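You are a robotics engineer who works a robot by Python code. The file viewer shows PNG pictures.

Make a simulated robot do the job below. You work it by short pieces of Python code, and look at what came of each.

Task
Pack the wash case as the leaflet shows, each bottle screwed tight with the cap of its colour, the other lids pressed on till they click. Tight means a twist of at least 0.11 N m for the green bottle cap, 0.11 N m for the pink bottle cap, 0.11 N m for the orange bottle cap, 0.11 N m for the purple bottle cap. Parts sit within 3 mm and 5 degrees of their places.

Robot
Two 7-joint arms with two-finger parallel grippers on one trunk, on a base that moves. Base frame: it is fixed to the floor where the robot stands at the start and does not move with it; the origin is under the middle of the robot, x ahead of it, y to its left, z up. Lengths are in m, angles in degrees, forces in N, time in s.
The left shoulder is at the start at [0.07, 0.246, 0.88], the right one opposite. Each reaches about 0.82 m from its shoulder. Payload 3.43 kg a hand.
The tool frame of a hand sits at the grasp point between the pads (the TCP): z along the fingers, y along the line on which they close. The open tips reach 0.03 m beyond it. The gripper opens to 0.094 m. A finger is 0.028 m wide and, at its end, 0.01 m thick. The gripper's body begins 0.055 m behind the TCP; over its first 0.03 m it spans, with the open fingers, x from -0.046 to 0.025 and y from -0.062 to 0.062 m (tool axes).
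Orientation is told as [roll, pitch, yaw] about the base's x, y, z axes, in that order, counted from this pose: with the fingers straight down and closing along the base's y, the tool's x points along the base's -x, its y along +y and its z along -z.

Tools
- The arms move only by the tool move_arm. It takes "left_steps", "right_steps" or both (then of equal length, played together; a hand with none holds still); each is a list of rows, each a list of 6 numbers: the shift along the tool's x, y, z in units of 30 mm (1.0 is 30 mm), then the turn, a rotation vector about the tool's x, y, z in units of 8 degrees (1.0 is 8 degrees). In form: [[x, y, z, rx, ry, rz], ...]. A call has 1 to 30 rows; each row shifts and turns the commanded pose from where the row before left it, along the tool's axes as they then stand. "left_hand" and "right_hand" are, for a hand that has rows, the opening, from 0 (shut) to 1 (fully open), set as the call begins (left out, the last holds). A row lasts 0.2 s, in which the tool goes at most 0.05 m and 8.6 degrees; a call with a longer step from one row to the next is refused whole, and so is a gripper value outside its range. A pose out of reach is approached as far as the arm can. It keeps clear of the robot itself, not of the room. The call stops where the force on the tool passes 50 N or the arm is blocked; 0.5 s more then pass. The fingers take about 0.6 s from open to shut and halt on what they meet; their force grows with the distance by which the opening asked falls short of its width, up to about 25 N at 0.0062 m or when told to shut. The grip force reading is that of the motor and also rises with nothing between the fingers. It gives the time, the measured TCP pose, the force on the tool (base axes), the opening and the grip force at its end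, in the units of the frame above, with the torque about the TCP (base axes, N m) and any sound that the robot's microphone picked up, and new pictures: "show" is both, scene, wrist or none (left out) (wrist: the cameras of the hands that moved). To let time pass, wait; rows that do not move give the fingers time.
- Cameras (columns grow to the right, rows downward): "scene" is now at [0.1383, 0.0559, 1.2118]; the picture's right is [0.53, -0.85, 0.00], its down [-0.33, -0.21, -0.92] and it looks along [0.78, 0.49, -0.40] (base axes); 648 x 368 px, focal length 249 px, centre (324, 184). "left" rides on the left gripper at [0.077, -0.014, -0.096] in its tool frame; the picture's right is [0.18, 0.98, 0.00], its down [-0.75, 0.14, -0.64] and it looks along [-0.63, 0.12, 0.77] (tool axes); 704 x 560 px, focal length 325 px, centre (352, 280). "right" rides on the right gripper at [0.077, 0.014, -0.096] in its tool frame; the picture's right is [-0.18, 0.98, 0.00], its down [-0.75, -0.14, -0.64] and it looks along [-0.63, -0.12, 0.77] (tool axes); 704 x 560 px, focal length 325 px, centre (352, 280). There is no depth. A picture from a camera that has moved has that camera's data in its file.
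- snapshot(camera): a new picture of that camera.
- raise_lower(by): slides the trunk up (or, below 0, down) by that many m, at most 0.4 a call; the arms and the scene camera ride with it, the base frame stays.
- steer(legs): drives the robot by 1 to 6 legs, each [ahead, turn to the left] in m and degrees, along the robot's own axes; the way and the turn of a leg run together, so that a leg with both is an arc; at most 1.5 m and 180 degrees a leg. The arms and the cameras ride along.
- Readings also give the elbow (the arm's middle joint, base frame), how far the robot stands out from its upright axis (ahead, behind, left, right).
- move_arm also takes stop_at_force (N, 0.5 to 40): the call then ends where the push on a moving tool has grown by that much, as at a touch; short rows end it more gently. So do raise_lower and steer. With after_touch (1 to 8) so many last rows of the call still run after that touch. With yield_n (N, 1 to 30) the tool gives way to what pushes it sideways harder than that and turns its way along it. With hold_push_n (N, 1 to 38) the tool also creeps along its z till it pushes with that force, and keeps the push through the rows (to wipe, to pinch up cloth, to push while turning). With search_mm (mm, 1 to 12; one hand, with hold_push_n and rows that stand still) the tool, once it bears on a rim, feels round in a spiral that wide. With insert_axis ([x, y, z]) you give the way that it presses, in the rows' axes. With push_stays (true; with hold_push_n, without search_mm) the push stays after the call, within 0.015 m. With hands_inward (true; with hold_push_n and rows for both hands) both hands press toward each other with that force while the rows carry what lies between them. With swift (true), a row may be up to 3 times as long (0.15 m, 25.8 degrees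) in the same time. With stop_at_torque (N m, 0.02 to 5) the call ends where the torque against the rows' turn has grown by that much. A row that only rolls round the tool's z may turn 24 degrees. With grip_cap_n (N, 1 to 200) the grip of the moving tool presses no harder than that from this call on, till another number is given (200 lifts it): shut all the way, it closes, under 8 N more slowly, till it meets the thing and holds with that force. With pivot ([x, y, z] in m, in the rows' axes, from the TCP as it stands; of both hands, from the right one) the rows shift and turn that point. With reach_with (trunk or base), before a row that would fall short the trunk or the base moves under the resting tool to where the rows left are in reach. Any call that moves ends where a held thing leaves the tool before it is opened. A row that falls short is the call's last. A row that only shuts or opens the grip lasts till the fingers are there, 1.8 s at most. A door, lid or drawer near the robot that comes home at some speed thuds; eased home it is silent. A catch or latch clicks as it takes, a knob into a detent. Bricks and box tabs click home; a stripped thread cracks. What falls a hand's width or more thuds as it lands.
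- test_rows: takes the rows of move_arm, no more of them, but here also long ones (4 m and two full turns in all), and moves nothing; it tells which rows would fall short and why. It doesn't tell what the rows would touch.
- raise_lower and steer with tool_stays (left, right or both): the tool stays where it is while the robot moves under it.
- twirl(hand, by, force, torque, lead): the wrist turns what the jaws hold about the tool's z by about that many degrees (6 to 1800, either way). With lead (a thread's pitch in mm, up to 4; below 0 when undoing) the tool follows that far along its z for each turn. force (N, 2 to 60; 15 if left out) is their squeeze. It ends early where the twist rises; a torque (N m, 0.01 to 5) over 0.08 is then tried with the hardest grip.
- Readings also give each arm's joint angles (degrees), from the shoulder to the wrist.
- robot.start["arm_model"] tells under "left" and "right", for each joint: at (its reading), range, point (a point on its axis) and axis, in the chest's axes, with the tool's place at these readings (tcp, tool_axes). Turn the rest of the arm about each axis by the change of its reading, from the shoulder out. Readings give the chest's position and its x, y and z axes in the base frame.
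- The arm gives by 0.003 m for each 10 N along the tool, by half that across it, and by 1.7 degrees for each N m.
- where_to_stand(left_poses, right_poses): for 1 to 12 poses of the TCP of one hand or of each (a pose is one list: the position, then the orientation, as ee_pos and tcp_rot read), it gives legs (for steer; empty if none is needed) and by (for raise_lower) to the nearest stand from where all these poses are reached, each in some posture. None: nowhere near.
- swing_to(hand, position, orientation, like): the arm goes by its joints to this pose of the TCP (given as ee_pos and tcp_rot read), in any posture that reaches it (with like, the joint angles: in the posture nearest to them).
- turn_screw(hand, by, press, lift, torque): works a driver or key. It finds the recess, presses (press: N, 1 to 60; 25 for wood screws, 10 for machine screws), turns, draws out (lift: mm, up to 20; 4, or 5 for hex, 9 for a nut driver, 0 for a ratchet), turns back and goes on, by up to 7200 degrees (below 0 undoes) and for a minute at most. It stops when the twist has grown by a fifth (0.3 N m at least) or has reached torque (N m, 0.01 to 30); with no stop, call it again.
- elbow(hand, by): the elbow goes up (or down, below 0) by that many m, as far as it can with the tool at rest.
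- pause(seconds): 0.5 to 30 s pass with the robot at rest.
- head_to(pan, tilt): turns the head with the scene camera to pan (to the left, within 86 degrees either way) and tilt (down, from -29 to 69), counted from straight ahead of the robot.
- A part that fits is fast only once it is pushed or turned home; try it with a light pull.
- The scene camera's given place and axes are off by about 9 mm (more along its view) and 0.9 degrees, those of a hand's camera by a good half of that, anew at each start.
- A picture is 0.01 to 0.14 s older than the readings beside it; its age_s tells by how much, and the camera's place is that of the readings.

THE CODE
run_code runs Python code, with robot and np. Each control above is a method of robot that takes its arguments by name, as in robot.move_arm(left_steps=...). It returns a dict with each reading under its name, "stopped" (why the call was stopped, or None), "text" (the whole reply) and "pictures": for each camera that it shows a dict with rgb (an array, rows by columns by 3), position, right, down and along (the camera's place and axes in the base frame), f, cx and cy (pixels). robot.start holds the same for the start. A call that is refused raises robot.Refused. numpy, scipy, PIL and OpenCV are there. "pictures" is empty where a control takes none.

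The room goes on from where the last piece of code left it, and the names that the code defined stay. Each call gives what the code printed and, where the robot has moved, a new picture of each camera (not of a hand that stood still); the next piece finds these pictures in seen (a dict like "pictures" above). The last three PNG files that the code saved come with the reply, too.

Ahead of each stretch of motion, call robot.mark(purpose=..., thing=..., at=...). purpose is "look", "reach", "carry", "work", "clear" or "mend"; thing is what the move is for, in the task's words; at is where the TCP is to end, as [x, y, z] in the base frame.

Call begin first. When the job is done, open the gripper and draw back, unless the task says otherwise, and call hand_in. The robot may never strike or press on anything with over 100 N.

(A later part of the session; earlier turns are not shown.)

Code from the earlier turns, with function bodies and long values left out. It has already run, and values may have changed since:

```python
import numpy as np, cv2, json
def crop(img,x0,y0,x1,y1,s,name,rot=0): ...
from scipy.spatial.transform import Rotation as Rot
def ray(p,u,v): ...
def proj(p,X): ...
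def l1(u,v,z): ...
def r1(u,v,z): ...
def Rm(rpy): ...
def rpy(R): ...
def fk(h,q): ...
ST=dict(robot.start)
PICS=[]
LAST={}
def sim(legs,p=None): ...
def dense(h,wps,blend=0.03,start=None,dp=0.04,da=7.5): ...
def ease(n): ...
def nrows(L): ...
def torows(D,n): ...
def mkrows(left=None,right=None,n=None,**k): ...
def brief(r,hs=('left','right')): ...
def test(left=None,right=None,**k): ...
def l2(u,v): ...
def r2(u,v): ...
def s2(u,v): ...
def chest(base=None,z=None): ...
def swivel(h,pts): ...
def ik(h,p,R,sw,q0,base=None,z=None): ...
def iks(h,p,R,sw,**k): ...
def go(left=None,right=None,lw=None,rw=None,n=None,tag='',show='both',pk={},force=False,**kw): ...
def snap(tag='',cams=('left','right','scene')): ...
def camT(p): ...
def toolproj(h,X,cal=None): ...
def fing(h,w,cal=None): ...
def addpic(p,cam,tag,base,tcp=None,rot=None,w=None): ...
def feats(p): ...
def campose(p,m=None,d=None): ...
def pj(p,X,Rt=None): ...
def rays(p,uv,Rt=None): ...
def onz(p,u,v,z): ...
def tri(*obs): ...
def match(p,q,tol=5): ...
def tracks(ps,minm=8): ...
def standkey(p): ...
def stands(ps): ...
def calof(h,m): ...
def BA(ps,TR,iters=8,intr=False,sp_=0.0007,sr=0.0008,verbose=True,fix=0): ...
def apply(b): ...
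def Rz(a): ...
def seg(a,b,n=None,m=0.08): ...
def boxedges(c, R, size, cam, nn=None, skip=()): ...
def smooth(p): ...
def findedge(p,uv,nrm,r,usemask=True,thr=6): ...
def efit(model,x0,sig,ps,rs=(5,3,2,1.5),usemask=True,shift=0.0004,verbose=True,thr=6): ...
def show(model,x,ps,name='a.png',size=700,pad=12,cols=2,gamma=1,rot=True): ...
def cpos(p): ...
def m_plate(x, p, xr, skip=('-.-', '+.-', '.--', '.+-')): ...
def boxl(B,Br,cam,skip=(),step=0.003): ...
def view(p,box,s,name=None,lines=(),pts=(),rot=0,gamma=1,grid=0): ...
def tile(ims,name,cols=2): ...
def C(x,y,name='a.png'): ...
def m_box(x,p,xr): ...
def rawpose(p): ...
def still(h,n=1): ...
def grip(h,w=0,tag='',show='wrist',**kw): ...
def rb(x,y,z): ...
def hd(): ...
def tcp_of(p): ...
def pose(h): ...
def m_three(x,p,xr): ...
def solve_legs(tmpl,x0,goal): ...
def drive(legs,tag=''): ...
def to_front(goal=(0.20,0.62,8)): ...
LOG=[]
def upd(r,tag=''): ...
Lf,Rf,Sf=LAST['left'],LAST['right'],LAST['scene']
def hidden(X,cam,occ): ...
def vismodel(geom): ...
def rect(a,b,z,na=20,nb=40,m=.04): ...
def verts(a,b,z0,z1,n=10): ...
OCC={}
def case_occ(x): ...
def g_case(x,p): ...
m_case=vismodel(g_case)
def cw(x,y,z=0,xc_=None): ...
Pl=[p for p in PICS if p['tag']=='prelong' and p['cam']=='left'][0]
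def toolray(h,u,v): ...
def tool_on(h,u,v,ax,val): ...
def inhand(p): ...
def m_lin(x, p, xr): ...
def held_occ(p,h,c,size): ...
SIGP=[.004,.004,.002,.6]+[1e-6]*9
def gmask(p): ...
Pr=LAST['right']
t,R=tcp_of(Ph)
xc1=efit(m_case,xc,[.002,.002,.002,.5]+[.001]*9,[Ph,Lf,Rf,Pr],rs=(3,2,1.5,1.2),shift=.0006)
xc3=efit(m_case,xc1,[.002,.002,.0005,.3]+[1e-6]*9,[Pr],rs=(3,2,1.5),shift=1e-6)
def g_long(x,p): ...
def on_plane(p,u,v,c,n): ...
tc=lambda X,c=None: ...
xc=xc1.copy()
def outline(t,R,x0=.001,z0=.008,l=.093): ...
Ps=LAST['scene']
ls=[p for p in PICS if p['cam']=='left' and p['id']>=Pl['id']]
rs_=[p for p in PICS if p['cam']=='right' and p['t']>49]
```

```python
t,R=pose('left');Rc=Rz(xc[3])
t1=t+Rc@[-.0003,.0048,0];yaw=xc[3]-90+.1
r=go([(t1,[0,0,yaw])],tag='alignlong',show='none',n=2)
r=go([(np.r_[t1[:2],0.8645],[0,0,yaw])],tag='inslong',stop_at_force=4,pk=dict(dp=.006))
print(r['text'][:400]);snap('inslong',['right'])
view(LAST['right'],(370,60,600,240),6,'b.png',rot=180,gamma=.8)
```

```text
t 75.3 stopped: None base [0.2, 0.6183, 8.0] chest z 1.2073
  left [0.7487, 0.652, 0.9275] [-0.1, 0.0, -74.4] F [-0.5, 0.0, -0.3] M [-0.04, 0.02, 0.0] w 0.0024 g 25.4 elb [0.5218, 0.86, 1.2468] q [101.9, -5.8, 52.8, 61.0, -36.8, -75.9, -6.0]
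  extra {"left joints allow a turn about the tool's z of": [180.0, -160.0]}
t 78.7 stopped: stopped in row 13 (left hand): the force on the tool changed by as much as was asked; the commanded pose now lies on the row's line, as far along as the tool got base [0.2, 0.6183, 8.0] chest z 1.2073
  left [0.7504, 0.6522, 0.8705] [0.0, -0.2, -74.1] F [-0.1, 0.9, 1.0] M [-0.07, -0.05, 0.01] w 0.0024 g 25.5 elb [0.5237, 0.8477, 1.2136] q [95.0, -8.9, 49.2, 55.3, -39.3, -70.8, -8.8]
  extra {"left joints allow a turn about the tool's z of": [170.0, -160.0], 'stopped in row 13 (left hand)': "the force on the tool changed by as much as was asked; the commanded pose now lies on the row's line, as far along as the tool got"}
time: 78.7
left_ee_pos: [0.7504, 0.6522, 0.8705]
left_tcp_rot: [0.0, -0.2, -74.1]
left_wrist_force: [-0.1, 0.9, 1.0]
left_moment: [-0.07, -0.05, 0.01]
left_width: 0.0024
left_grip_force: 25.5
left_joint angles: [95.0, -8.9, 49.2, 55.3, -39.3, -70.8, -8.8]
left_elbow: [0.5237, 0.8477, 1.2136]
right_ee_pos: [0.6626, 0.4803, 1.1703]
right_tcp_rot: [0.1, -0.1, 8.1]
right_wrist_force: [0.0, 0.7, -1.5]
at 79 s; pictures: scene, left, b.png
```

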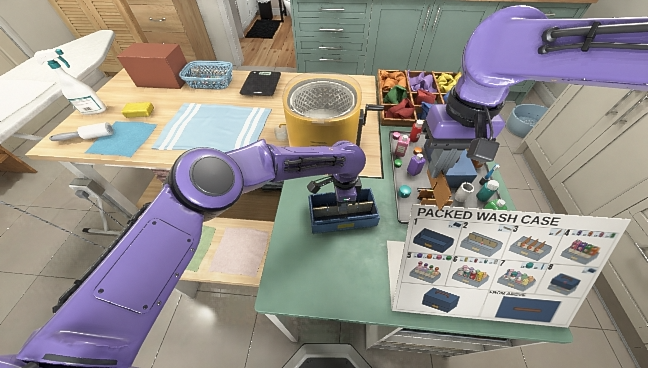

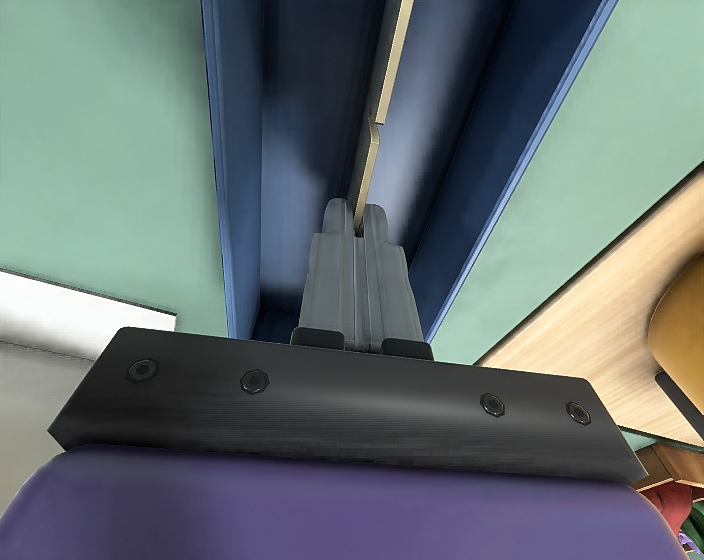

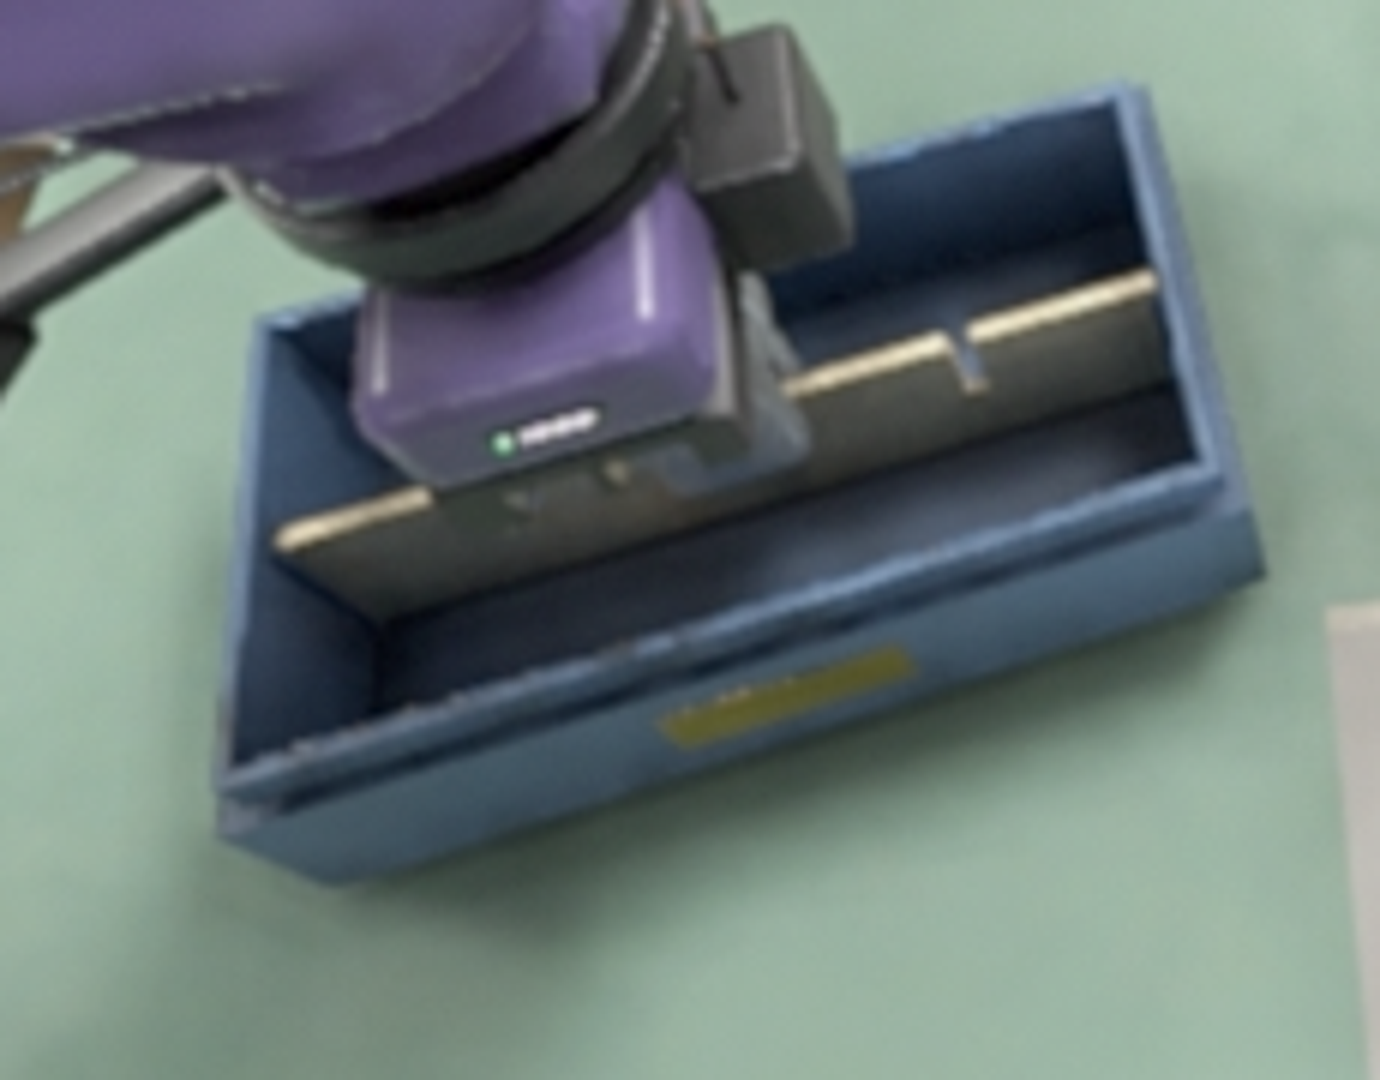

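```python
Pr=LAST['right'];P=LAST['left']
OCC[Pr['id']]=[held_occ(Pr,'left',[0,0,.039],[.19,.004,.052]),held_occ(Pr,'left',[0,0,-.01],[.03,.036,.08]),held_occ(Pr,'left',[0,0,-.11],[.1,.13,.12])]
xc3=efit(m_case,xc,[.002,.002,.0005,.3]+[1e-6]*9,[Pr],rs=(3,2,1.5),shift=1e-6)
OCC[P['id']]=[held_occ(P,'left',[0,0,.039],[.19,.006,.052])]
xc2=efit(m_case,xc,[.002,.0005,.002,.3]+[1e-6]*9,[P],rs=(3,2,1.5),shift=1e-6);print('tcp',tc(tcp_of(P)[0],xc2))
for nm,(x,y,dx) in dict(LT=(283,541,0),RT=(1150,279,0),LB=(388,620,-.0015),RB=(1172,382,-.0015)).items():
    print(nm,tc(on_plane(*C(x,y,'b.png'),xc3[:3]+Rz(xc3[3])[:,0]*dx,Rz(xc3[3])[:,0]),xc3))
tile([view(Pr,(520,130,570,165),14,rot=180,gamma=.6),view(Rf,(520,130,570,165),14,rot=180,gamma=.6),view(Pr,(390,170,440,205),14,rot=180,gamma=.6)],'a.png',2)
```

```text
fit [ 0.7509  0.6492  0.8599 15.7523  0.1003  0.1966  0.0938  0.1901  0.1085  0.2066  0.0104  0.0595  0.0565] 
  sd [0.0001 0.0001 0.0004 0.054  0.     0.     0.     0.     0.     0.     0.     0.     0.    ] 
  n/med [(291, 0.16)]
fit [ 0.7512  0.6488  0.8593 15.8806  0.1003  0.1966  0.0938  0.1901  0.1085  0.2066  0.0104  0.0595  0.0565] 
  sd [0.0001 0.0004 0.     0.0224 0.     0.     0.     0.     0.     0.     0.     0.     0.    ] 
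  n/med [(199, 0.26)]
tcp [0.0002 0.0023 0.0115]
LT [-0.      0.0919 -0.0071]
RT [ 0.     -0.0932 -0.0042]
LB [-0.0015  0.0912 -0.0566]
RB [-0.0015 -0.0913 -0.0576]
at 79 s; pictures: a.png
```

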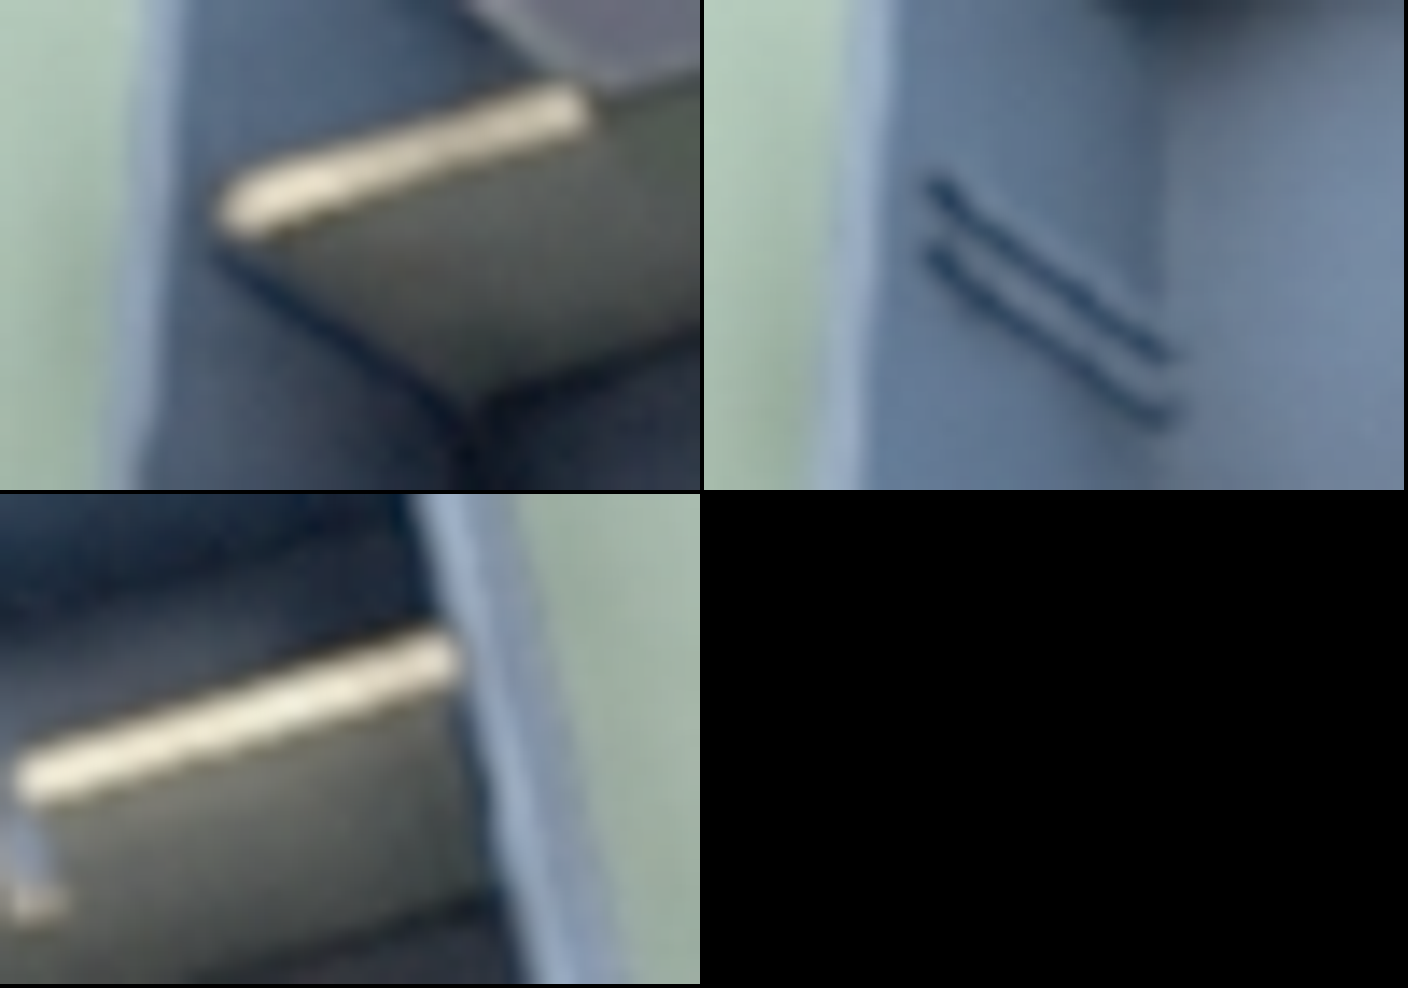

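```python
LF=np.array([[.492,.494,.80],[.513,.072,.80],[.663,.078,1.062],[.643,.500,1.062]])
a,b=np.meshgrid(np.linspace(0,1,25),np.linspace(0,1,20));LFP=LF[0]+a.reshape(-1,1)*(LF[1]-LF[0])+b.reshape(-1,1)*(LF[3]-LF[0])
print('leaflet corner',tri((Sf,412.5,204),(Rf,377,139)))
def clearance(h,p,R,sw=None,**k):
    q0=np.array(ST[h+'_joint angles']);sw=swivel(h,fk(h,q0)[2]) if sw is None else sw
    q,e,pts=ik(h,p,R,sw,q0,**k);R=Rm(R) if np.ndim(R)==1 else R;p=np.array(p)
    S=[(x,.065,'upper') for x in seg(pts[1],pts[3],8,0)]+[(x,.05,'fore') for x in seg(pts[3],pts[5],12,0)]+[(pts[5],.075,'wrist')]+[(p+R@[-.01,y,z],.045,'hand') for y in(-.04,0,.04) for z in(-.08,-.12)]+[(p+R@[.085,0,-.105],.04,'cam')]
    d=[np.linalg.norm(LFP-x,axis=1).min()-r for x,r,_ in S];i=int(np.argmin(d));return round(d[i],3),S[i][2],round(sw),np.round(q),round(e,2)
for sw in(None,10,20,40,50): print(clearance('right',cw(.021,-.0475,.005),[0,0,xc[3]],sw))
robot.mark(purpose="clear",thing="long divider",at=list(rb(.44,.22,1.17)))
r=grip('left',0.022,'rellong')
```

```text
leaflet corner (array([0.6386, 0.505 , 1.0646]), [[-0.2, -0.2], [-0.6, -0.6]])
(np.float64(0.048), 'fore', 40, array([102.,   6.,  38.,  68., -36., -61.,  51.]), np.float64(0.0))
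(np.float64(0.065), 'fore', 10, array([110., -10.,  14.,  68.,  -1., -50.,  30.]), np.float64(0.0))
(np.float64(0.06), 'fore', 20, array([108.,  -4.,  22.,  68., -14., -53.,  38.]), np.float64(0.0))
(np.float64(0.048), 'fore', 40, array([102.,   6.,  38.,  68., -36., -61.,  51.]), np.float64(0.0))
(np.float64(0.041), 'fore', 50, array([ 98.,  11.,  46.,  68., -45., -66.,  56.]), np.float64(0.0))
t 79.2 stopped: None base [0.2, 0.6183, 8.0] chest z 1.2073
  left [0.7506, 0.6521, 0.8702] [0.0, -0.2, -74.0] F [0.5, -0.8, 0.5] M [0.0, 0.0, 0.0] w 0.0222 g 0.1 elb [0.5237, 0.8477, 1.2136] q [95.0, -8.9, 49.2, 55.2, -39.3, -70.8, -8.9]
  extra {'left_mean force': [-0.16, 0.25, 0.16], 'right_mean force': [0.0, -0.21, -0.13], "left joints allow a turn about the tool's z of": [170.0, -160.0]}
at 79 s; pictures: scene, left
```

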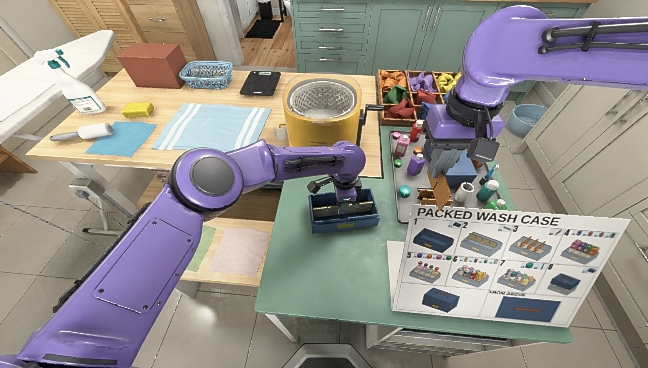

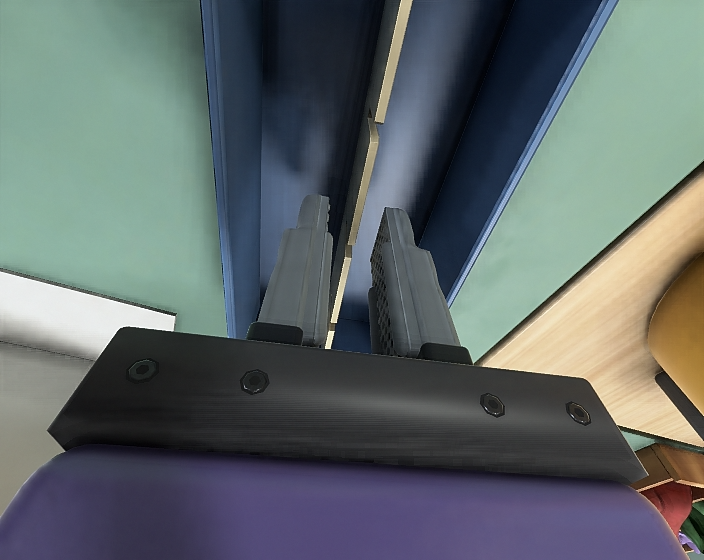

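```python
def mkrows(left=None,right=None,n=None,lead=0,**k):
    D={h:dense(h,w,**k) for h,w in(('left',left),('right',right)) if w}
    if lead==0 or len(D)<2:
        n=n or max(nrows(d[2]) for d in D.values());return {h+'_steps':torows(d,n) for h,d in D.items()}
    R={h:torows(d,nrows(d[2])) for h,d in D.items()};late='right' if lead>0 else 'left';R[late]=[[0.]*6]*abs(lead)+R[late];n=max(map(len,R.values()))
    return {h+'_steps':r+[[0.]*6]*(n-len(r)) for h,r in R.items()}
def carry(h): return (rb(.44,.22 if h=='left' else -.2,1.17),[0,0,hd()])
robot.mark(purpose="carry",thing="short divider",at=list(cw(.021,-.0475,.005)))
t,R=pose('left')
r=go([(t+[0,0,.07],),carry('left')],[(cw(.01,-.0475,.25),[0,0,xc[3]]),(cw(.021,-.0475,.075),)],pk=dict(lead=6),tag='hovers3')
```

```text
t 83.2 stopped: None base [0.2, 0.6183, 8.0] chest z 1.207
  left [0.6033, 0.8968, 1.1684] [-0.1, -0.1, 8.1] F [-0.3, 0.1, -0.3] M [-0.02, 0.02, 0.01] w 0.0222 g 0.1 elb [0.3015, 1.0194, 1.4503] q [165.4, 30.2, 24.5, 111.9, -11.7, -83.3, 57.5]
  right [0.7863, 0.6114, 0.9341] [-0.1, 0.0, 15.8] F [-0.2, -0.5, -1.0] M [0.02, 0.04, 0.0] w 0.0016 g 24.7 elb [0.5776, 0.4201, 1.2995] q [113.5, 5.0, 34.4, 72.5, -25.2, -63.7, 48.6]
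  extra {"left joints allow a turn about the tool's z of": [300.0, -120.0], "right joints allow a turn about the tool's z of": [150.0, -240.0]}
at 83 s; pictures: scene, right, left
```

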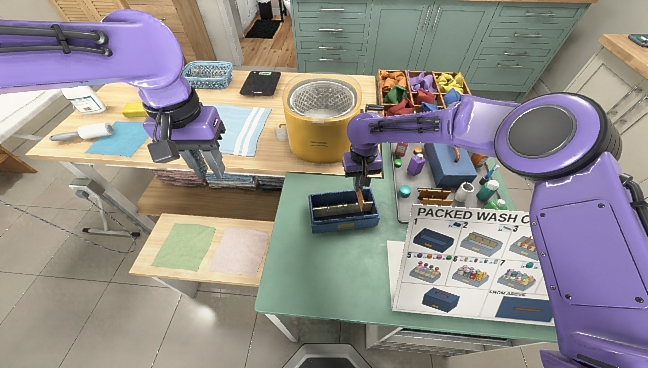

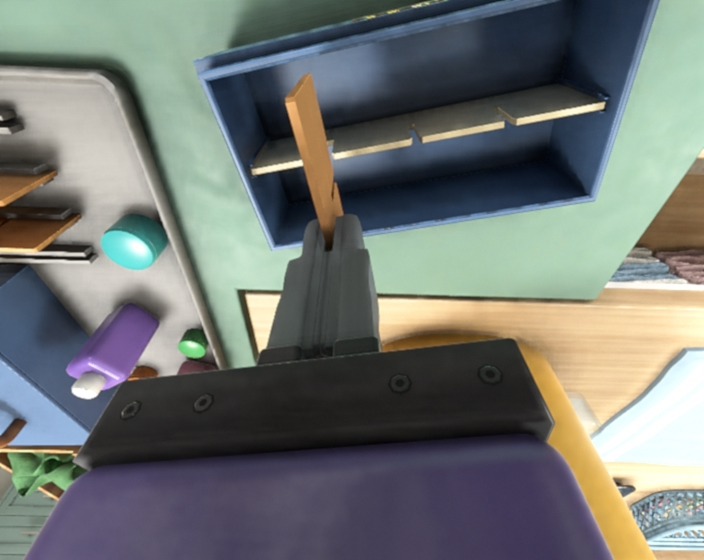

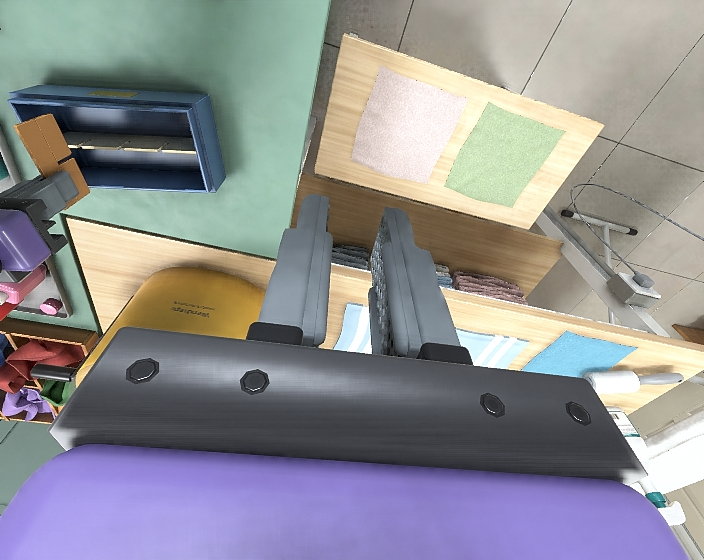

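```python
P=LAST['right'];PL=LAST['left']
def g_sin(x,p):
    # short divider in tool frame: xc, y, ztop, pitch, yaw
    R=Rot.from_euler('zy',[x[4],x[3]],degrees=True).as_matrix();c=np.array(x[:3]);sd=(-1 if p['cam']=='left' else 1)*.0015;l=.0452
    L=[seg([0,s,0],[l,s,0],20) for s in(-sd,sd)]+[seg([.005,sd,.05],[l,sd,.05],20),seg([l,-sd,0],[l,-sd,.05],12,.15),seg([l,-sd,0],[l,sd,0],4,.25),seg([l,-sd,.05],[l,sd,.05],4,.25)]
    return [c+a@R.T for a in L]
m_sin=lambda x,p,xr:g_sin(x,p)
Q=inhand(P);xin=efit(m_sin,[.021,0,.008,0,0],[.002,.0004,.002,1,.5],[Q],rs=(3,2,1.5),usemask=False,shift=1e-6)
OCC[P['id']]=[held_occ(P,'right',[.021,0,.033],[.094,.006,.054])];OCC[PL['id']]=[held_occ(PL,'right',[.021,0,.033],[.094,.006,.054]),held_occ(PL,'right',[0,0,-.01],[.03,.036,.08]),held_occ(PL,'right',[0,0,-.11],[.1,.13,.12])]
DIV=[]
def g_case(x,p):
    c=x[:3];R=Rz(x[3]);Wl,Ll,Wi,Li,Wo,Lo,hl,H,hf=x[4:13]
    L=rect(Wl,Ll,0)+rect(Wi,Li,0)+rect(Wo,Lo,-hl)+rect(Wo,Lo,-H)+rect(Wi,Li,-hf)+verts(Wo,Lo,-H,-hl)+verts(Wi,Li,-hf,0)
    occ=[('box',c+R@[0,0,-.031],R,[.003,.188,.05])]+[('box',c+R@[0,y,-.031],R,[.091,.003,.05]) for y in DIV]
    return [c+l@R.T for l in L],case_occ(x)+OCC.get(p['id'],[])+occ+[(o[0],c+R@o[1],R@o[2],o[3]) for o in INCASE]
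INCASE=[];m_case=vismodel(g_case)
xcR=efit(m_case,xc,[.002,.002,.002,.5]+[.0005]*9,[P,PL],rs=(3,2,1.5),shift=.0006)
xc2=efit(m_case,xcR,SIGP,[P],rs=(3,2,1.5),shift=1e-6);t,R=tcp_of(P);print('tcp',tc(t,xc2),rpy(R))
print('held centre',tc(t+R@xin[:3],xc2))
tile([view(P,(190,30,440,270),4,None,[pj(P,l) for l in m_case(xc2,P,xc2)]+[pj(Q,l) for l in g_sin(xin,Q)],rot=180,gamma=.7),view(P,(400,70,620,160),6,rot=180,gamma=.7)],'a.png',1)
view(PL,(0,80,230,210),6,'b.png',[pj(PL,t+l@R.T) for l in g_sin(xin,Q)],rot=180,gamma=.7)
```

```text
fit [ 0.0221  0.0003  0.0073 -0.8826 -0.0553] 
  sd [0.0001 0.0002 0.0007 0.2141 0.1291] 
  n/med [(71, 0.2)]
fit [ 0.7511  0.6492  0.8593 15.843   0.1016  0.1941  0.0936  0.1906  0.1098  0.206   0.0104  0.0593  0.0569] 
  sd [0.0004 0.0004 0.0005 0.0208 0.0001 0.0002 0.0001 0.0002 0.0002 0.0003 0.0002 0.0003 0.0002] 
  n/med [(266, 0.2), (365, 0.32)]
fit [ 0.7505  0.6496  0.8599 15.8548  0.1016  0.1941  0.0936  0.1906  0.1098  0.206   0.0104  0.0593  0.0569] 
  sd [0.     0.     0.     0.0206 0.     0.     0.     0.     0.     0.     0.     0.     0.    ] 
  n/med [(268, 0.2)]
tcp [ 0.0237 -0.0469  0.0743] [-0.1153  0.0155 15.7939]
held centre [ 0.0016 -0.0465  0.0669]
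at 83 s; pictures: a.png, b.png
```

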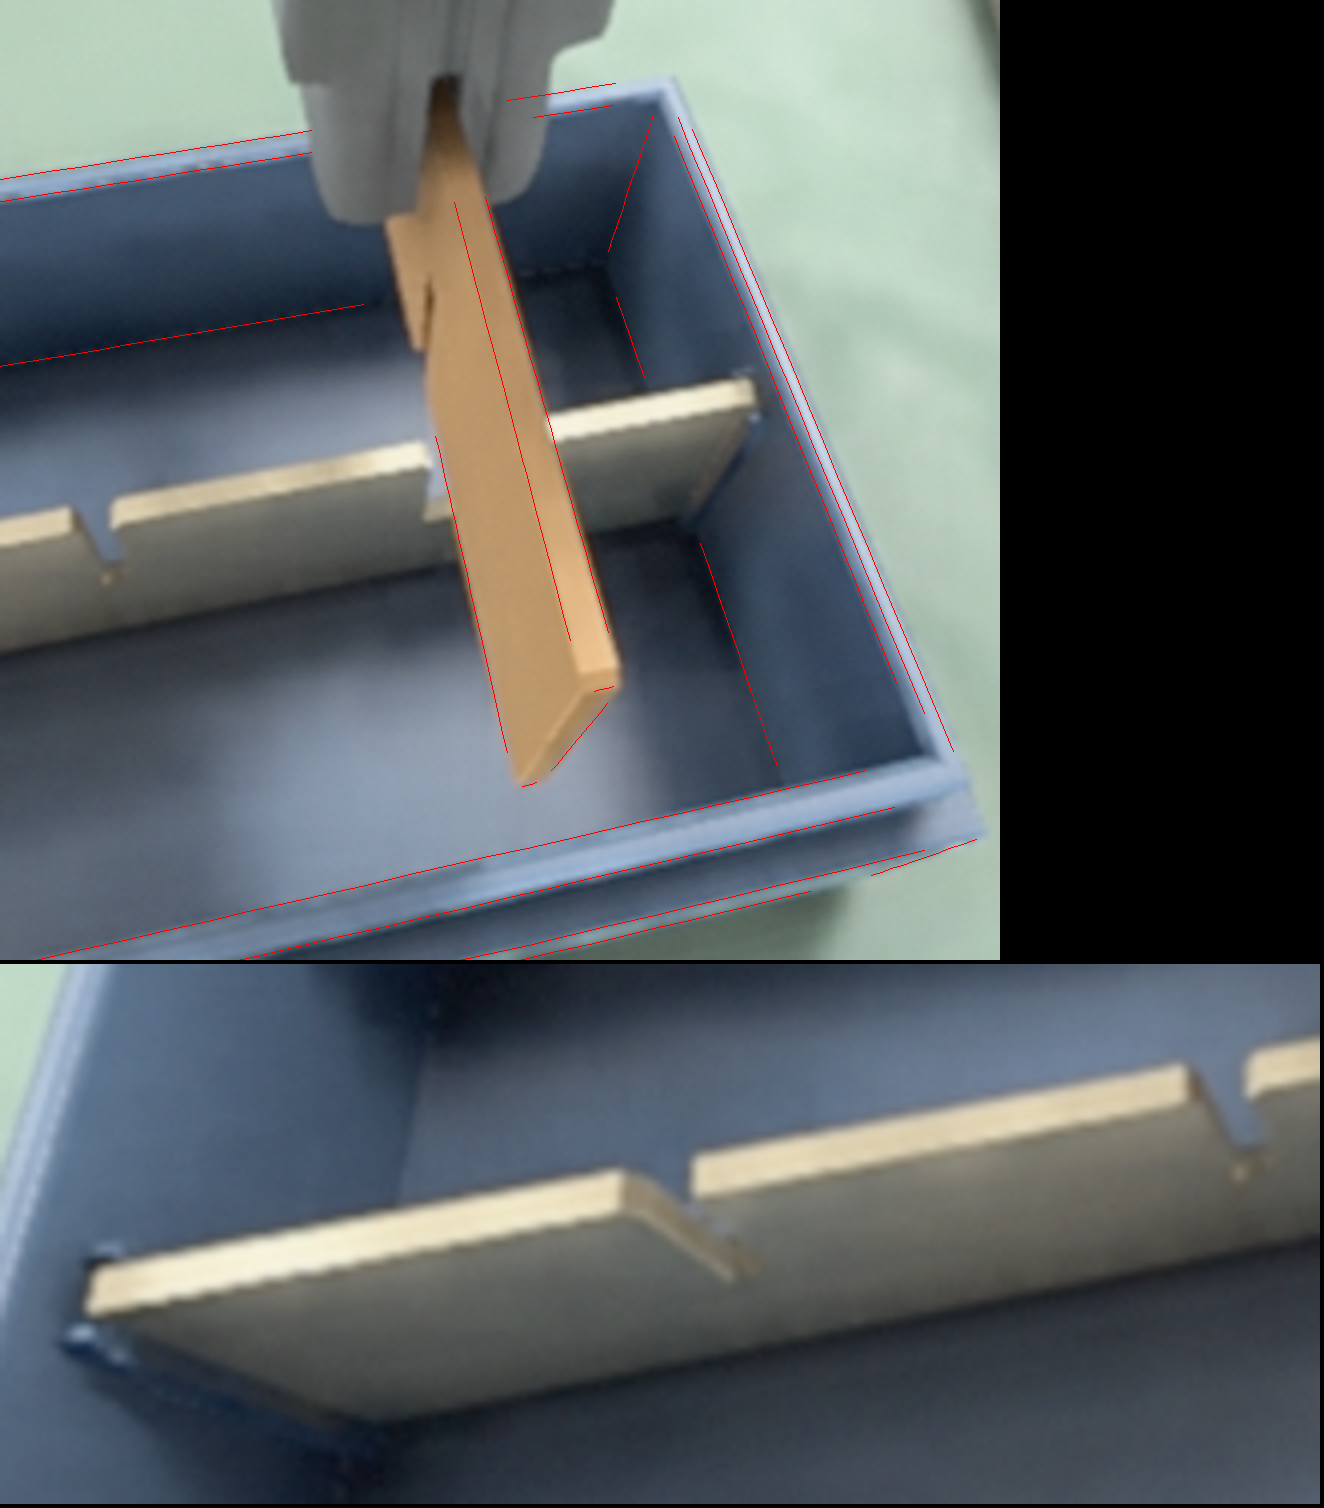

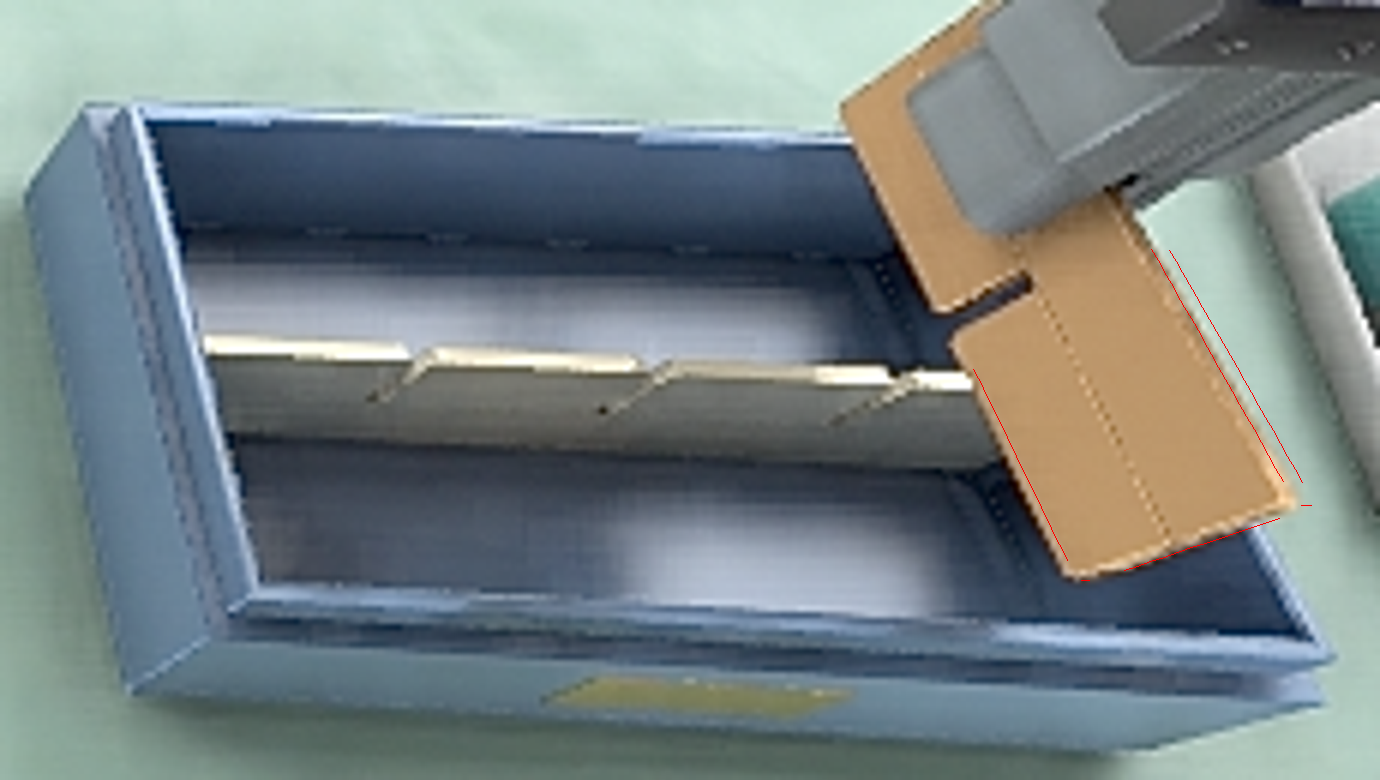

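```python
for z in(-.006,-.0075):
    print(z,[tc(onz(*C(x,y),xc2[2]+z),xc2)[:2] for x,y in[(753,392),(425,452),(112,512),(72,520),(693,1176),(622,1192),(90,1290)]])
xc=xcR.copy();xc[4:13]=[.1005,.1966,.0936,.1904,.1085,.2062,.0104,.0594,.0565]
```

```text
-0.006 [array([-0.    , -0.0942]), array([ 0.0002, -0.0463]), array([ 0.0001, -0.0032]), array([-0.    ,  0.0021]), array([0.0001, 0.0445]), array([-0.0001,  0.0503]), array([0.    , 0.0928])]
-0.0075 [array([ 0.0005, -0.0947]), array([ 0.0007, -0.0465]), array([ 0.0006, -0.0031]), array([0.0005, 0.0023]), array([0.0006, 0.045 ]), array([0.0004, 0.0509]), array([0.0005, 0.0938])]
at 83 s; pictures: none, as the robot has not moved
```

```python
def casefit(h,occ=(),rs=(3,2,1.5),p=None,verbose=False):
    P=p or LAST[h];OCC[P['id']]=list(occ)
    x=efit(m_case,xc,SIGP,[P],rs=rs,shift=1e-6,verbose=verbose);t,R=tcp_of(P)
    print('case',x[:4],'tcp in case',tc(t,x)*1e3,'rot rel',rpy(Rz(x[3]).T@R));return x
r=go(right=[(cw(.0217,-.0488,.064,xc2),[0,0,xc2[3]])],tag='aligns3',show='wrist',n=3)
xc2=casefit('right',[held_occ(None,'right',[.021,0,.033],[.094,.006,.054])])
```

```text
t 84.3 stopped: None base [0.2, 0.6183, 8.0] chest z 1.207
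  right [0.7831, 0.6076, 0.9236] [0.0, 0.0, 15.8] F [-0.7, 0.2, 0.1] M [0.0, 0.02, 0.01] w 0.0016 g 24.9 elb [0.5803, 0.4149, 1.2972] q [113.0, 5.2, 33.7, 73.4, -26.0, -61.9, 48.3]
  extra {"right joints allow a turn about the tool's z of": [150.0, -240.0]}
case [ 0.7508  0.6501  0.8597 15.7103] tcp in case [ 19.9463 -48.889   63.9242] rot rel [-0.0438  0.0172  0.128 ]
at 84 s; pictures: scene, right
```

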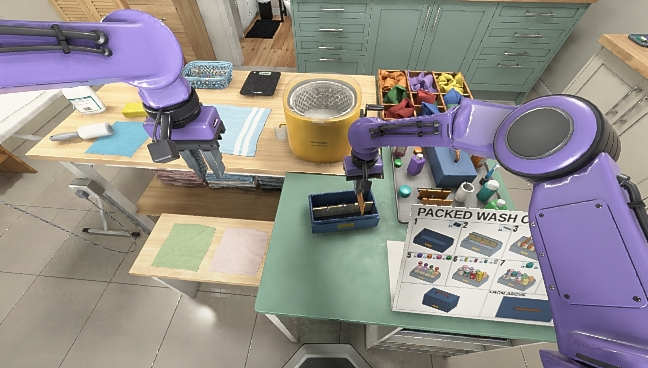

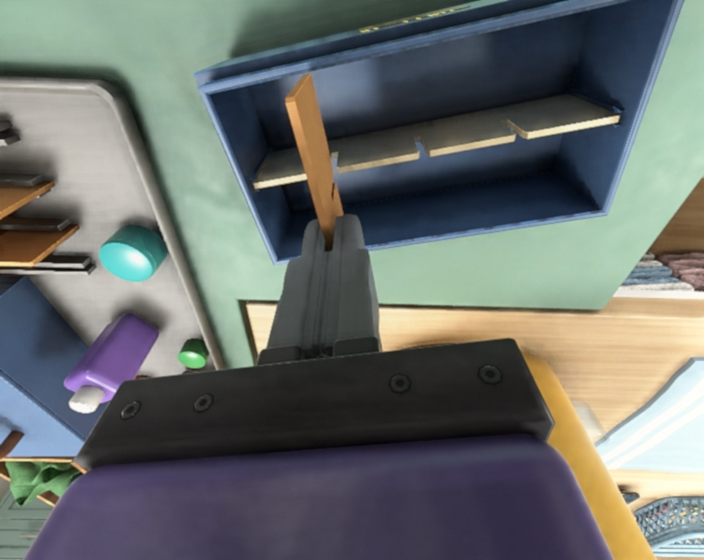

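```python
r=go(right=[(cw(.0213,-.0488,.061,xc2),[0,0,xc2[3]]),(cw(.0213,-.0488,-.001,xc2),)],tag='inss3',stop_at_force=4,pk=dict(dp=.005,blend=0))
xc2=casefit('right',[held_occ(None,'right',[.021,0,.033],[.094,.006,.054])])
snap('inss3',['left']);view(LAST['left'],(0,80,230,210),6,'b.png',rot=180,gamma=.7)
```

```text
t 87.9 stopped: stopped in row 15 (right hand): the force on the tool changed by as much as was asked; the commanded pose now lies on the row's line, as far along as the tool got base [0.2, 0.6183, 8.0] chest z 1.2074
  right [0.7832, 0.6095, 0.8633] [0.1, 0.2, 15.7] F [0.1, 0.5, 1.2] M [-0.02, 0.06, -0.03] w 0.0016 g 24.4 elb [0.5873, 0.4271, 1.2562] q [104.4, 3.3, 32.9, 67.8, -29.7, -57.7, 47.1]
  extra {"right joints allow a turn about the tool's z of": [150.0, -240.0], 'stopped in row 15 (right hand)': "the force on the tool changed by as much as was asked; the commanded pose now lies on the row's line, as far along as the tool got"}
case [ 0.7507  0.6498  0.8598 15.6656] tcp in case [ 20.5011 -48.1272   3.5973] rot rel [0.0152 0.148  0.0685]
at 88 s; pictures: scene, right, b.png
```

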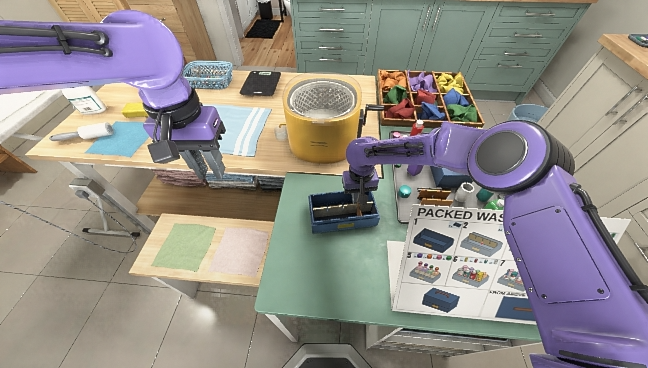

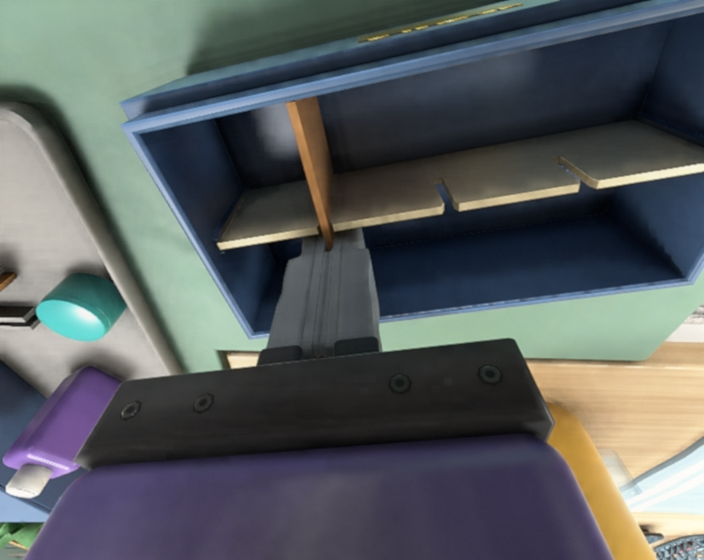

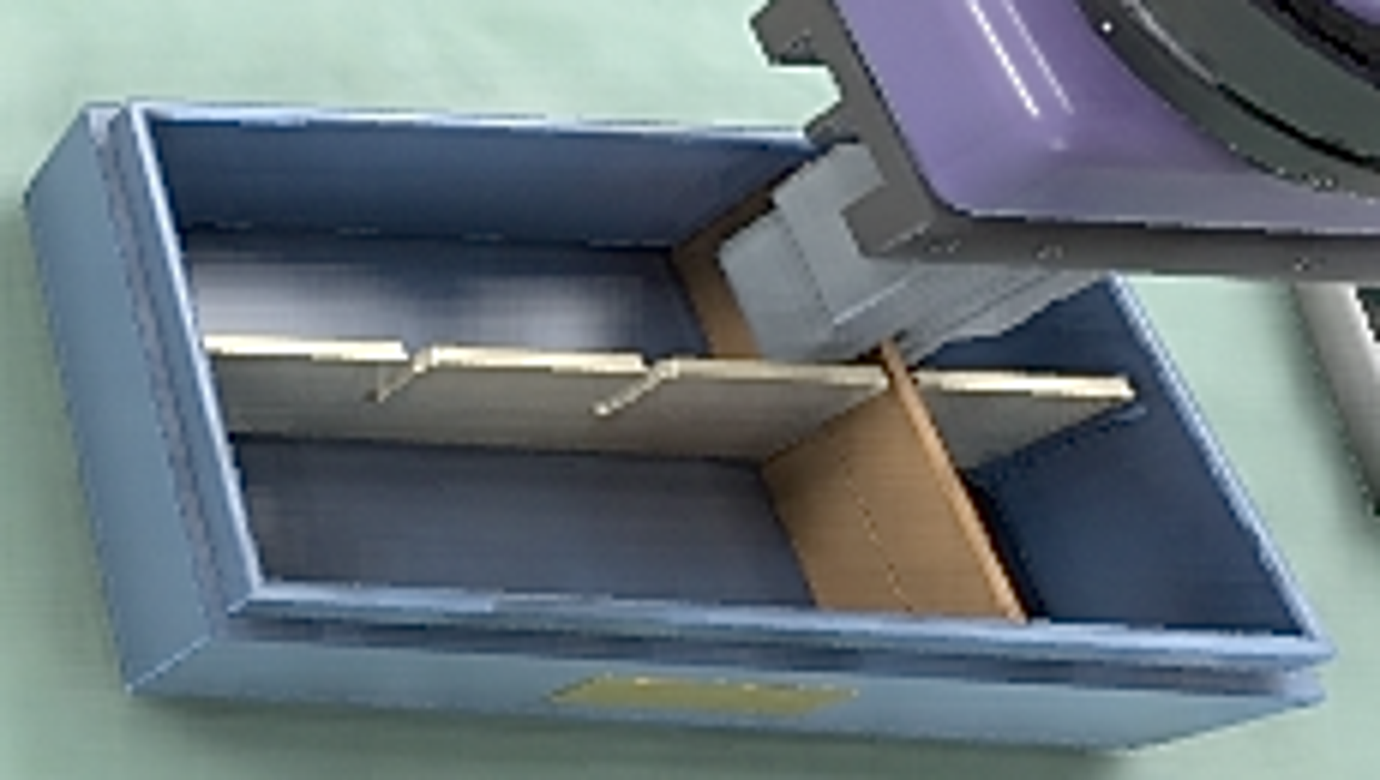

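```python
DIV=[-.0485];m_case=vismodel(g_case)
robot.mark(purpose="clear",thing="short divider",at=list(carry('right')[0]))
r=grip('right',0.022,'rels3',show='none')
t,R=pose('right')
r=go(right=[(t+[0,0,.08],),(cw(.0,-.0475,.26),),carry('right')],tag='aftershort1')
view(LAST['right'],(380,85,580,235),6,'b.png',rot=180,gamma=.7)
def to_side(goal):
    h=hd()
    drive(solve_legs(lambda x:[[0,x[0]-h],[x[1],-88-x[0]],[.52,98],[x[2],0]],[-105,.6,.2],[0.62,-0.29,10]),'way')
    if 'cut short' in LOG[-1]: print([l for l in LOG[-1].split('\n') if 'cut' in l])
    h=hd()
    return drive(solve_legs(lambda x:[[x[0],x[1]],[0,x[2]]],[.35,5,85],goal),'side')
robot.mark(purpose="reach",thing="short dividers",at=[0.81,0.38,1.17])
r=to_side((.955,-.208,101));snap('side')
```

```text
t 88.5 stopped: None base [0.2, 0.6183, 8.0] chest z 1.2074
  right [0.7832, 0.61, 0.8628] [0.6, 0.0, 15.7] F [0.2, -0.3, 0.6] M [0.0, -0.01, 0.01] w 0.022 g 0.0 elb [0.5874, 0.4226, 1.2566] q [104.3, 3.5, 33.0, 67.9, -29.7, -57.3, 46.7]
  extra {'left_mean force': [0.03, 0.12, 0.19], 'right_mean force': [-0.24, 0.37, 0.51], "right joints allow a turn about the tool's z of": [150.0, -240.0]}
t 91.7 stopped: None base [0.2, 0.6183, 8.0] chest z 1.2074
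  right [0.6662, 0.4809, 1.1701] [-0.4, -0.2, 8.4] F [-0.2, -0.7, -0.2] M [0.02, 0.02, -0.01] w 0.022 g 0.1 elb [0.4234, 0.2576, 1.4419] q [162.0, 31.8, 29.8, 111.0, -13.8, -85.7, 62.6]
  extra {"right joints allow a turn about the tool's z of": [120.0, -300.0]}
legs [[0.0, -113.0], [0.65, 17.0], [0.52, 98.0], [0.139, 0.0]] clear 0.308 [0.478 0.459] ymin -0.319
t 99.9 stopped: stopped in leg 2: the robot was blocked (the scanner: something stands in the base's way); the commanded pose is now the measured one base [0.1885, 0.5776, -104.8] chest z 1.2079
  extra {'stops so far': 1, 'stopped in leg 2': "the robot was blocked (the scanner: something stands in the base's way); the commanded pose is now the measured one"}
legs [[1.319, 118.19], [0.0, 87.61]] clear 0.16 [0.48 0.06] ymin -0.225
Traceback (most recent call last):
  File "code46", line 15, in <module>
    r=to_side((.955,-.208,101));snap('side')
  File "code46", line 13, in to_side
    return drive(solve_legs(lambda x:[[x[0],x[1]],[0,x[2]]],[.35,5,85],goal),'side')
  File "code28", line 8, in drive
    assert d.min()>0.275
           ^^^^^^^^^^^^^
AssertionError
at 100 s; pictures: scene, right, left, b.png
```

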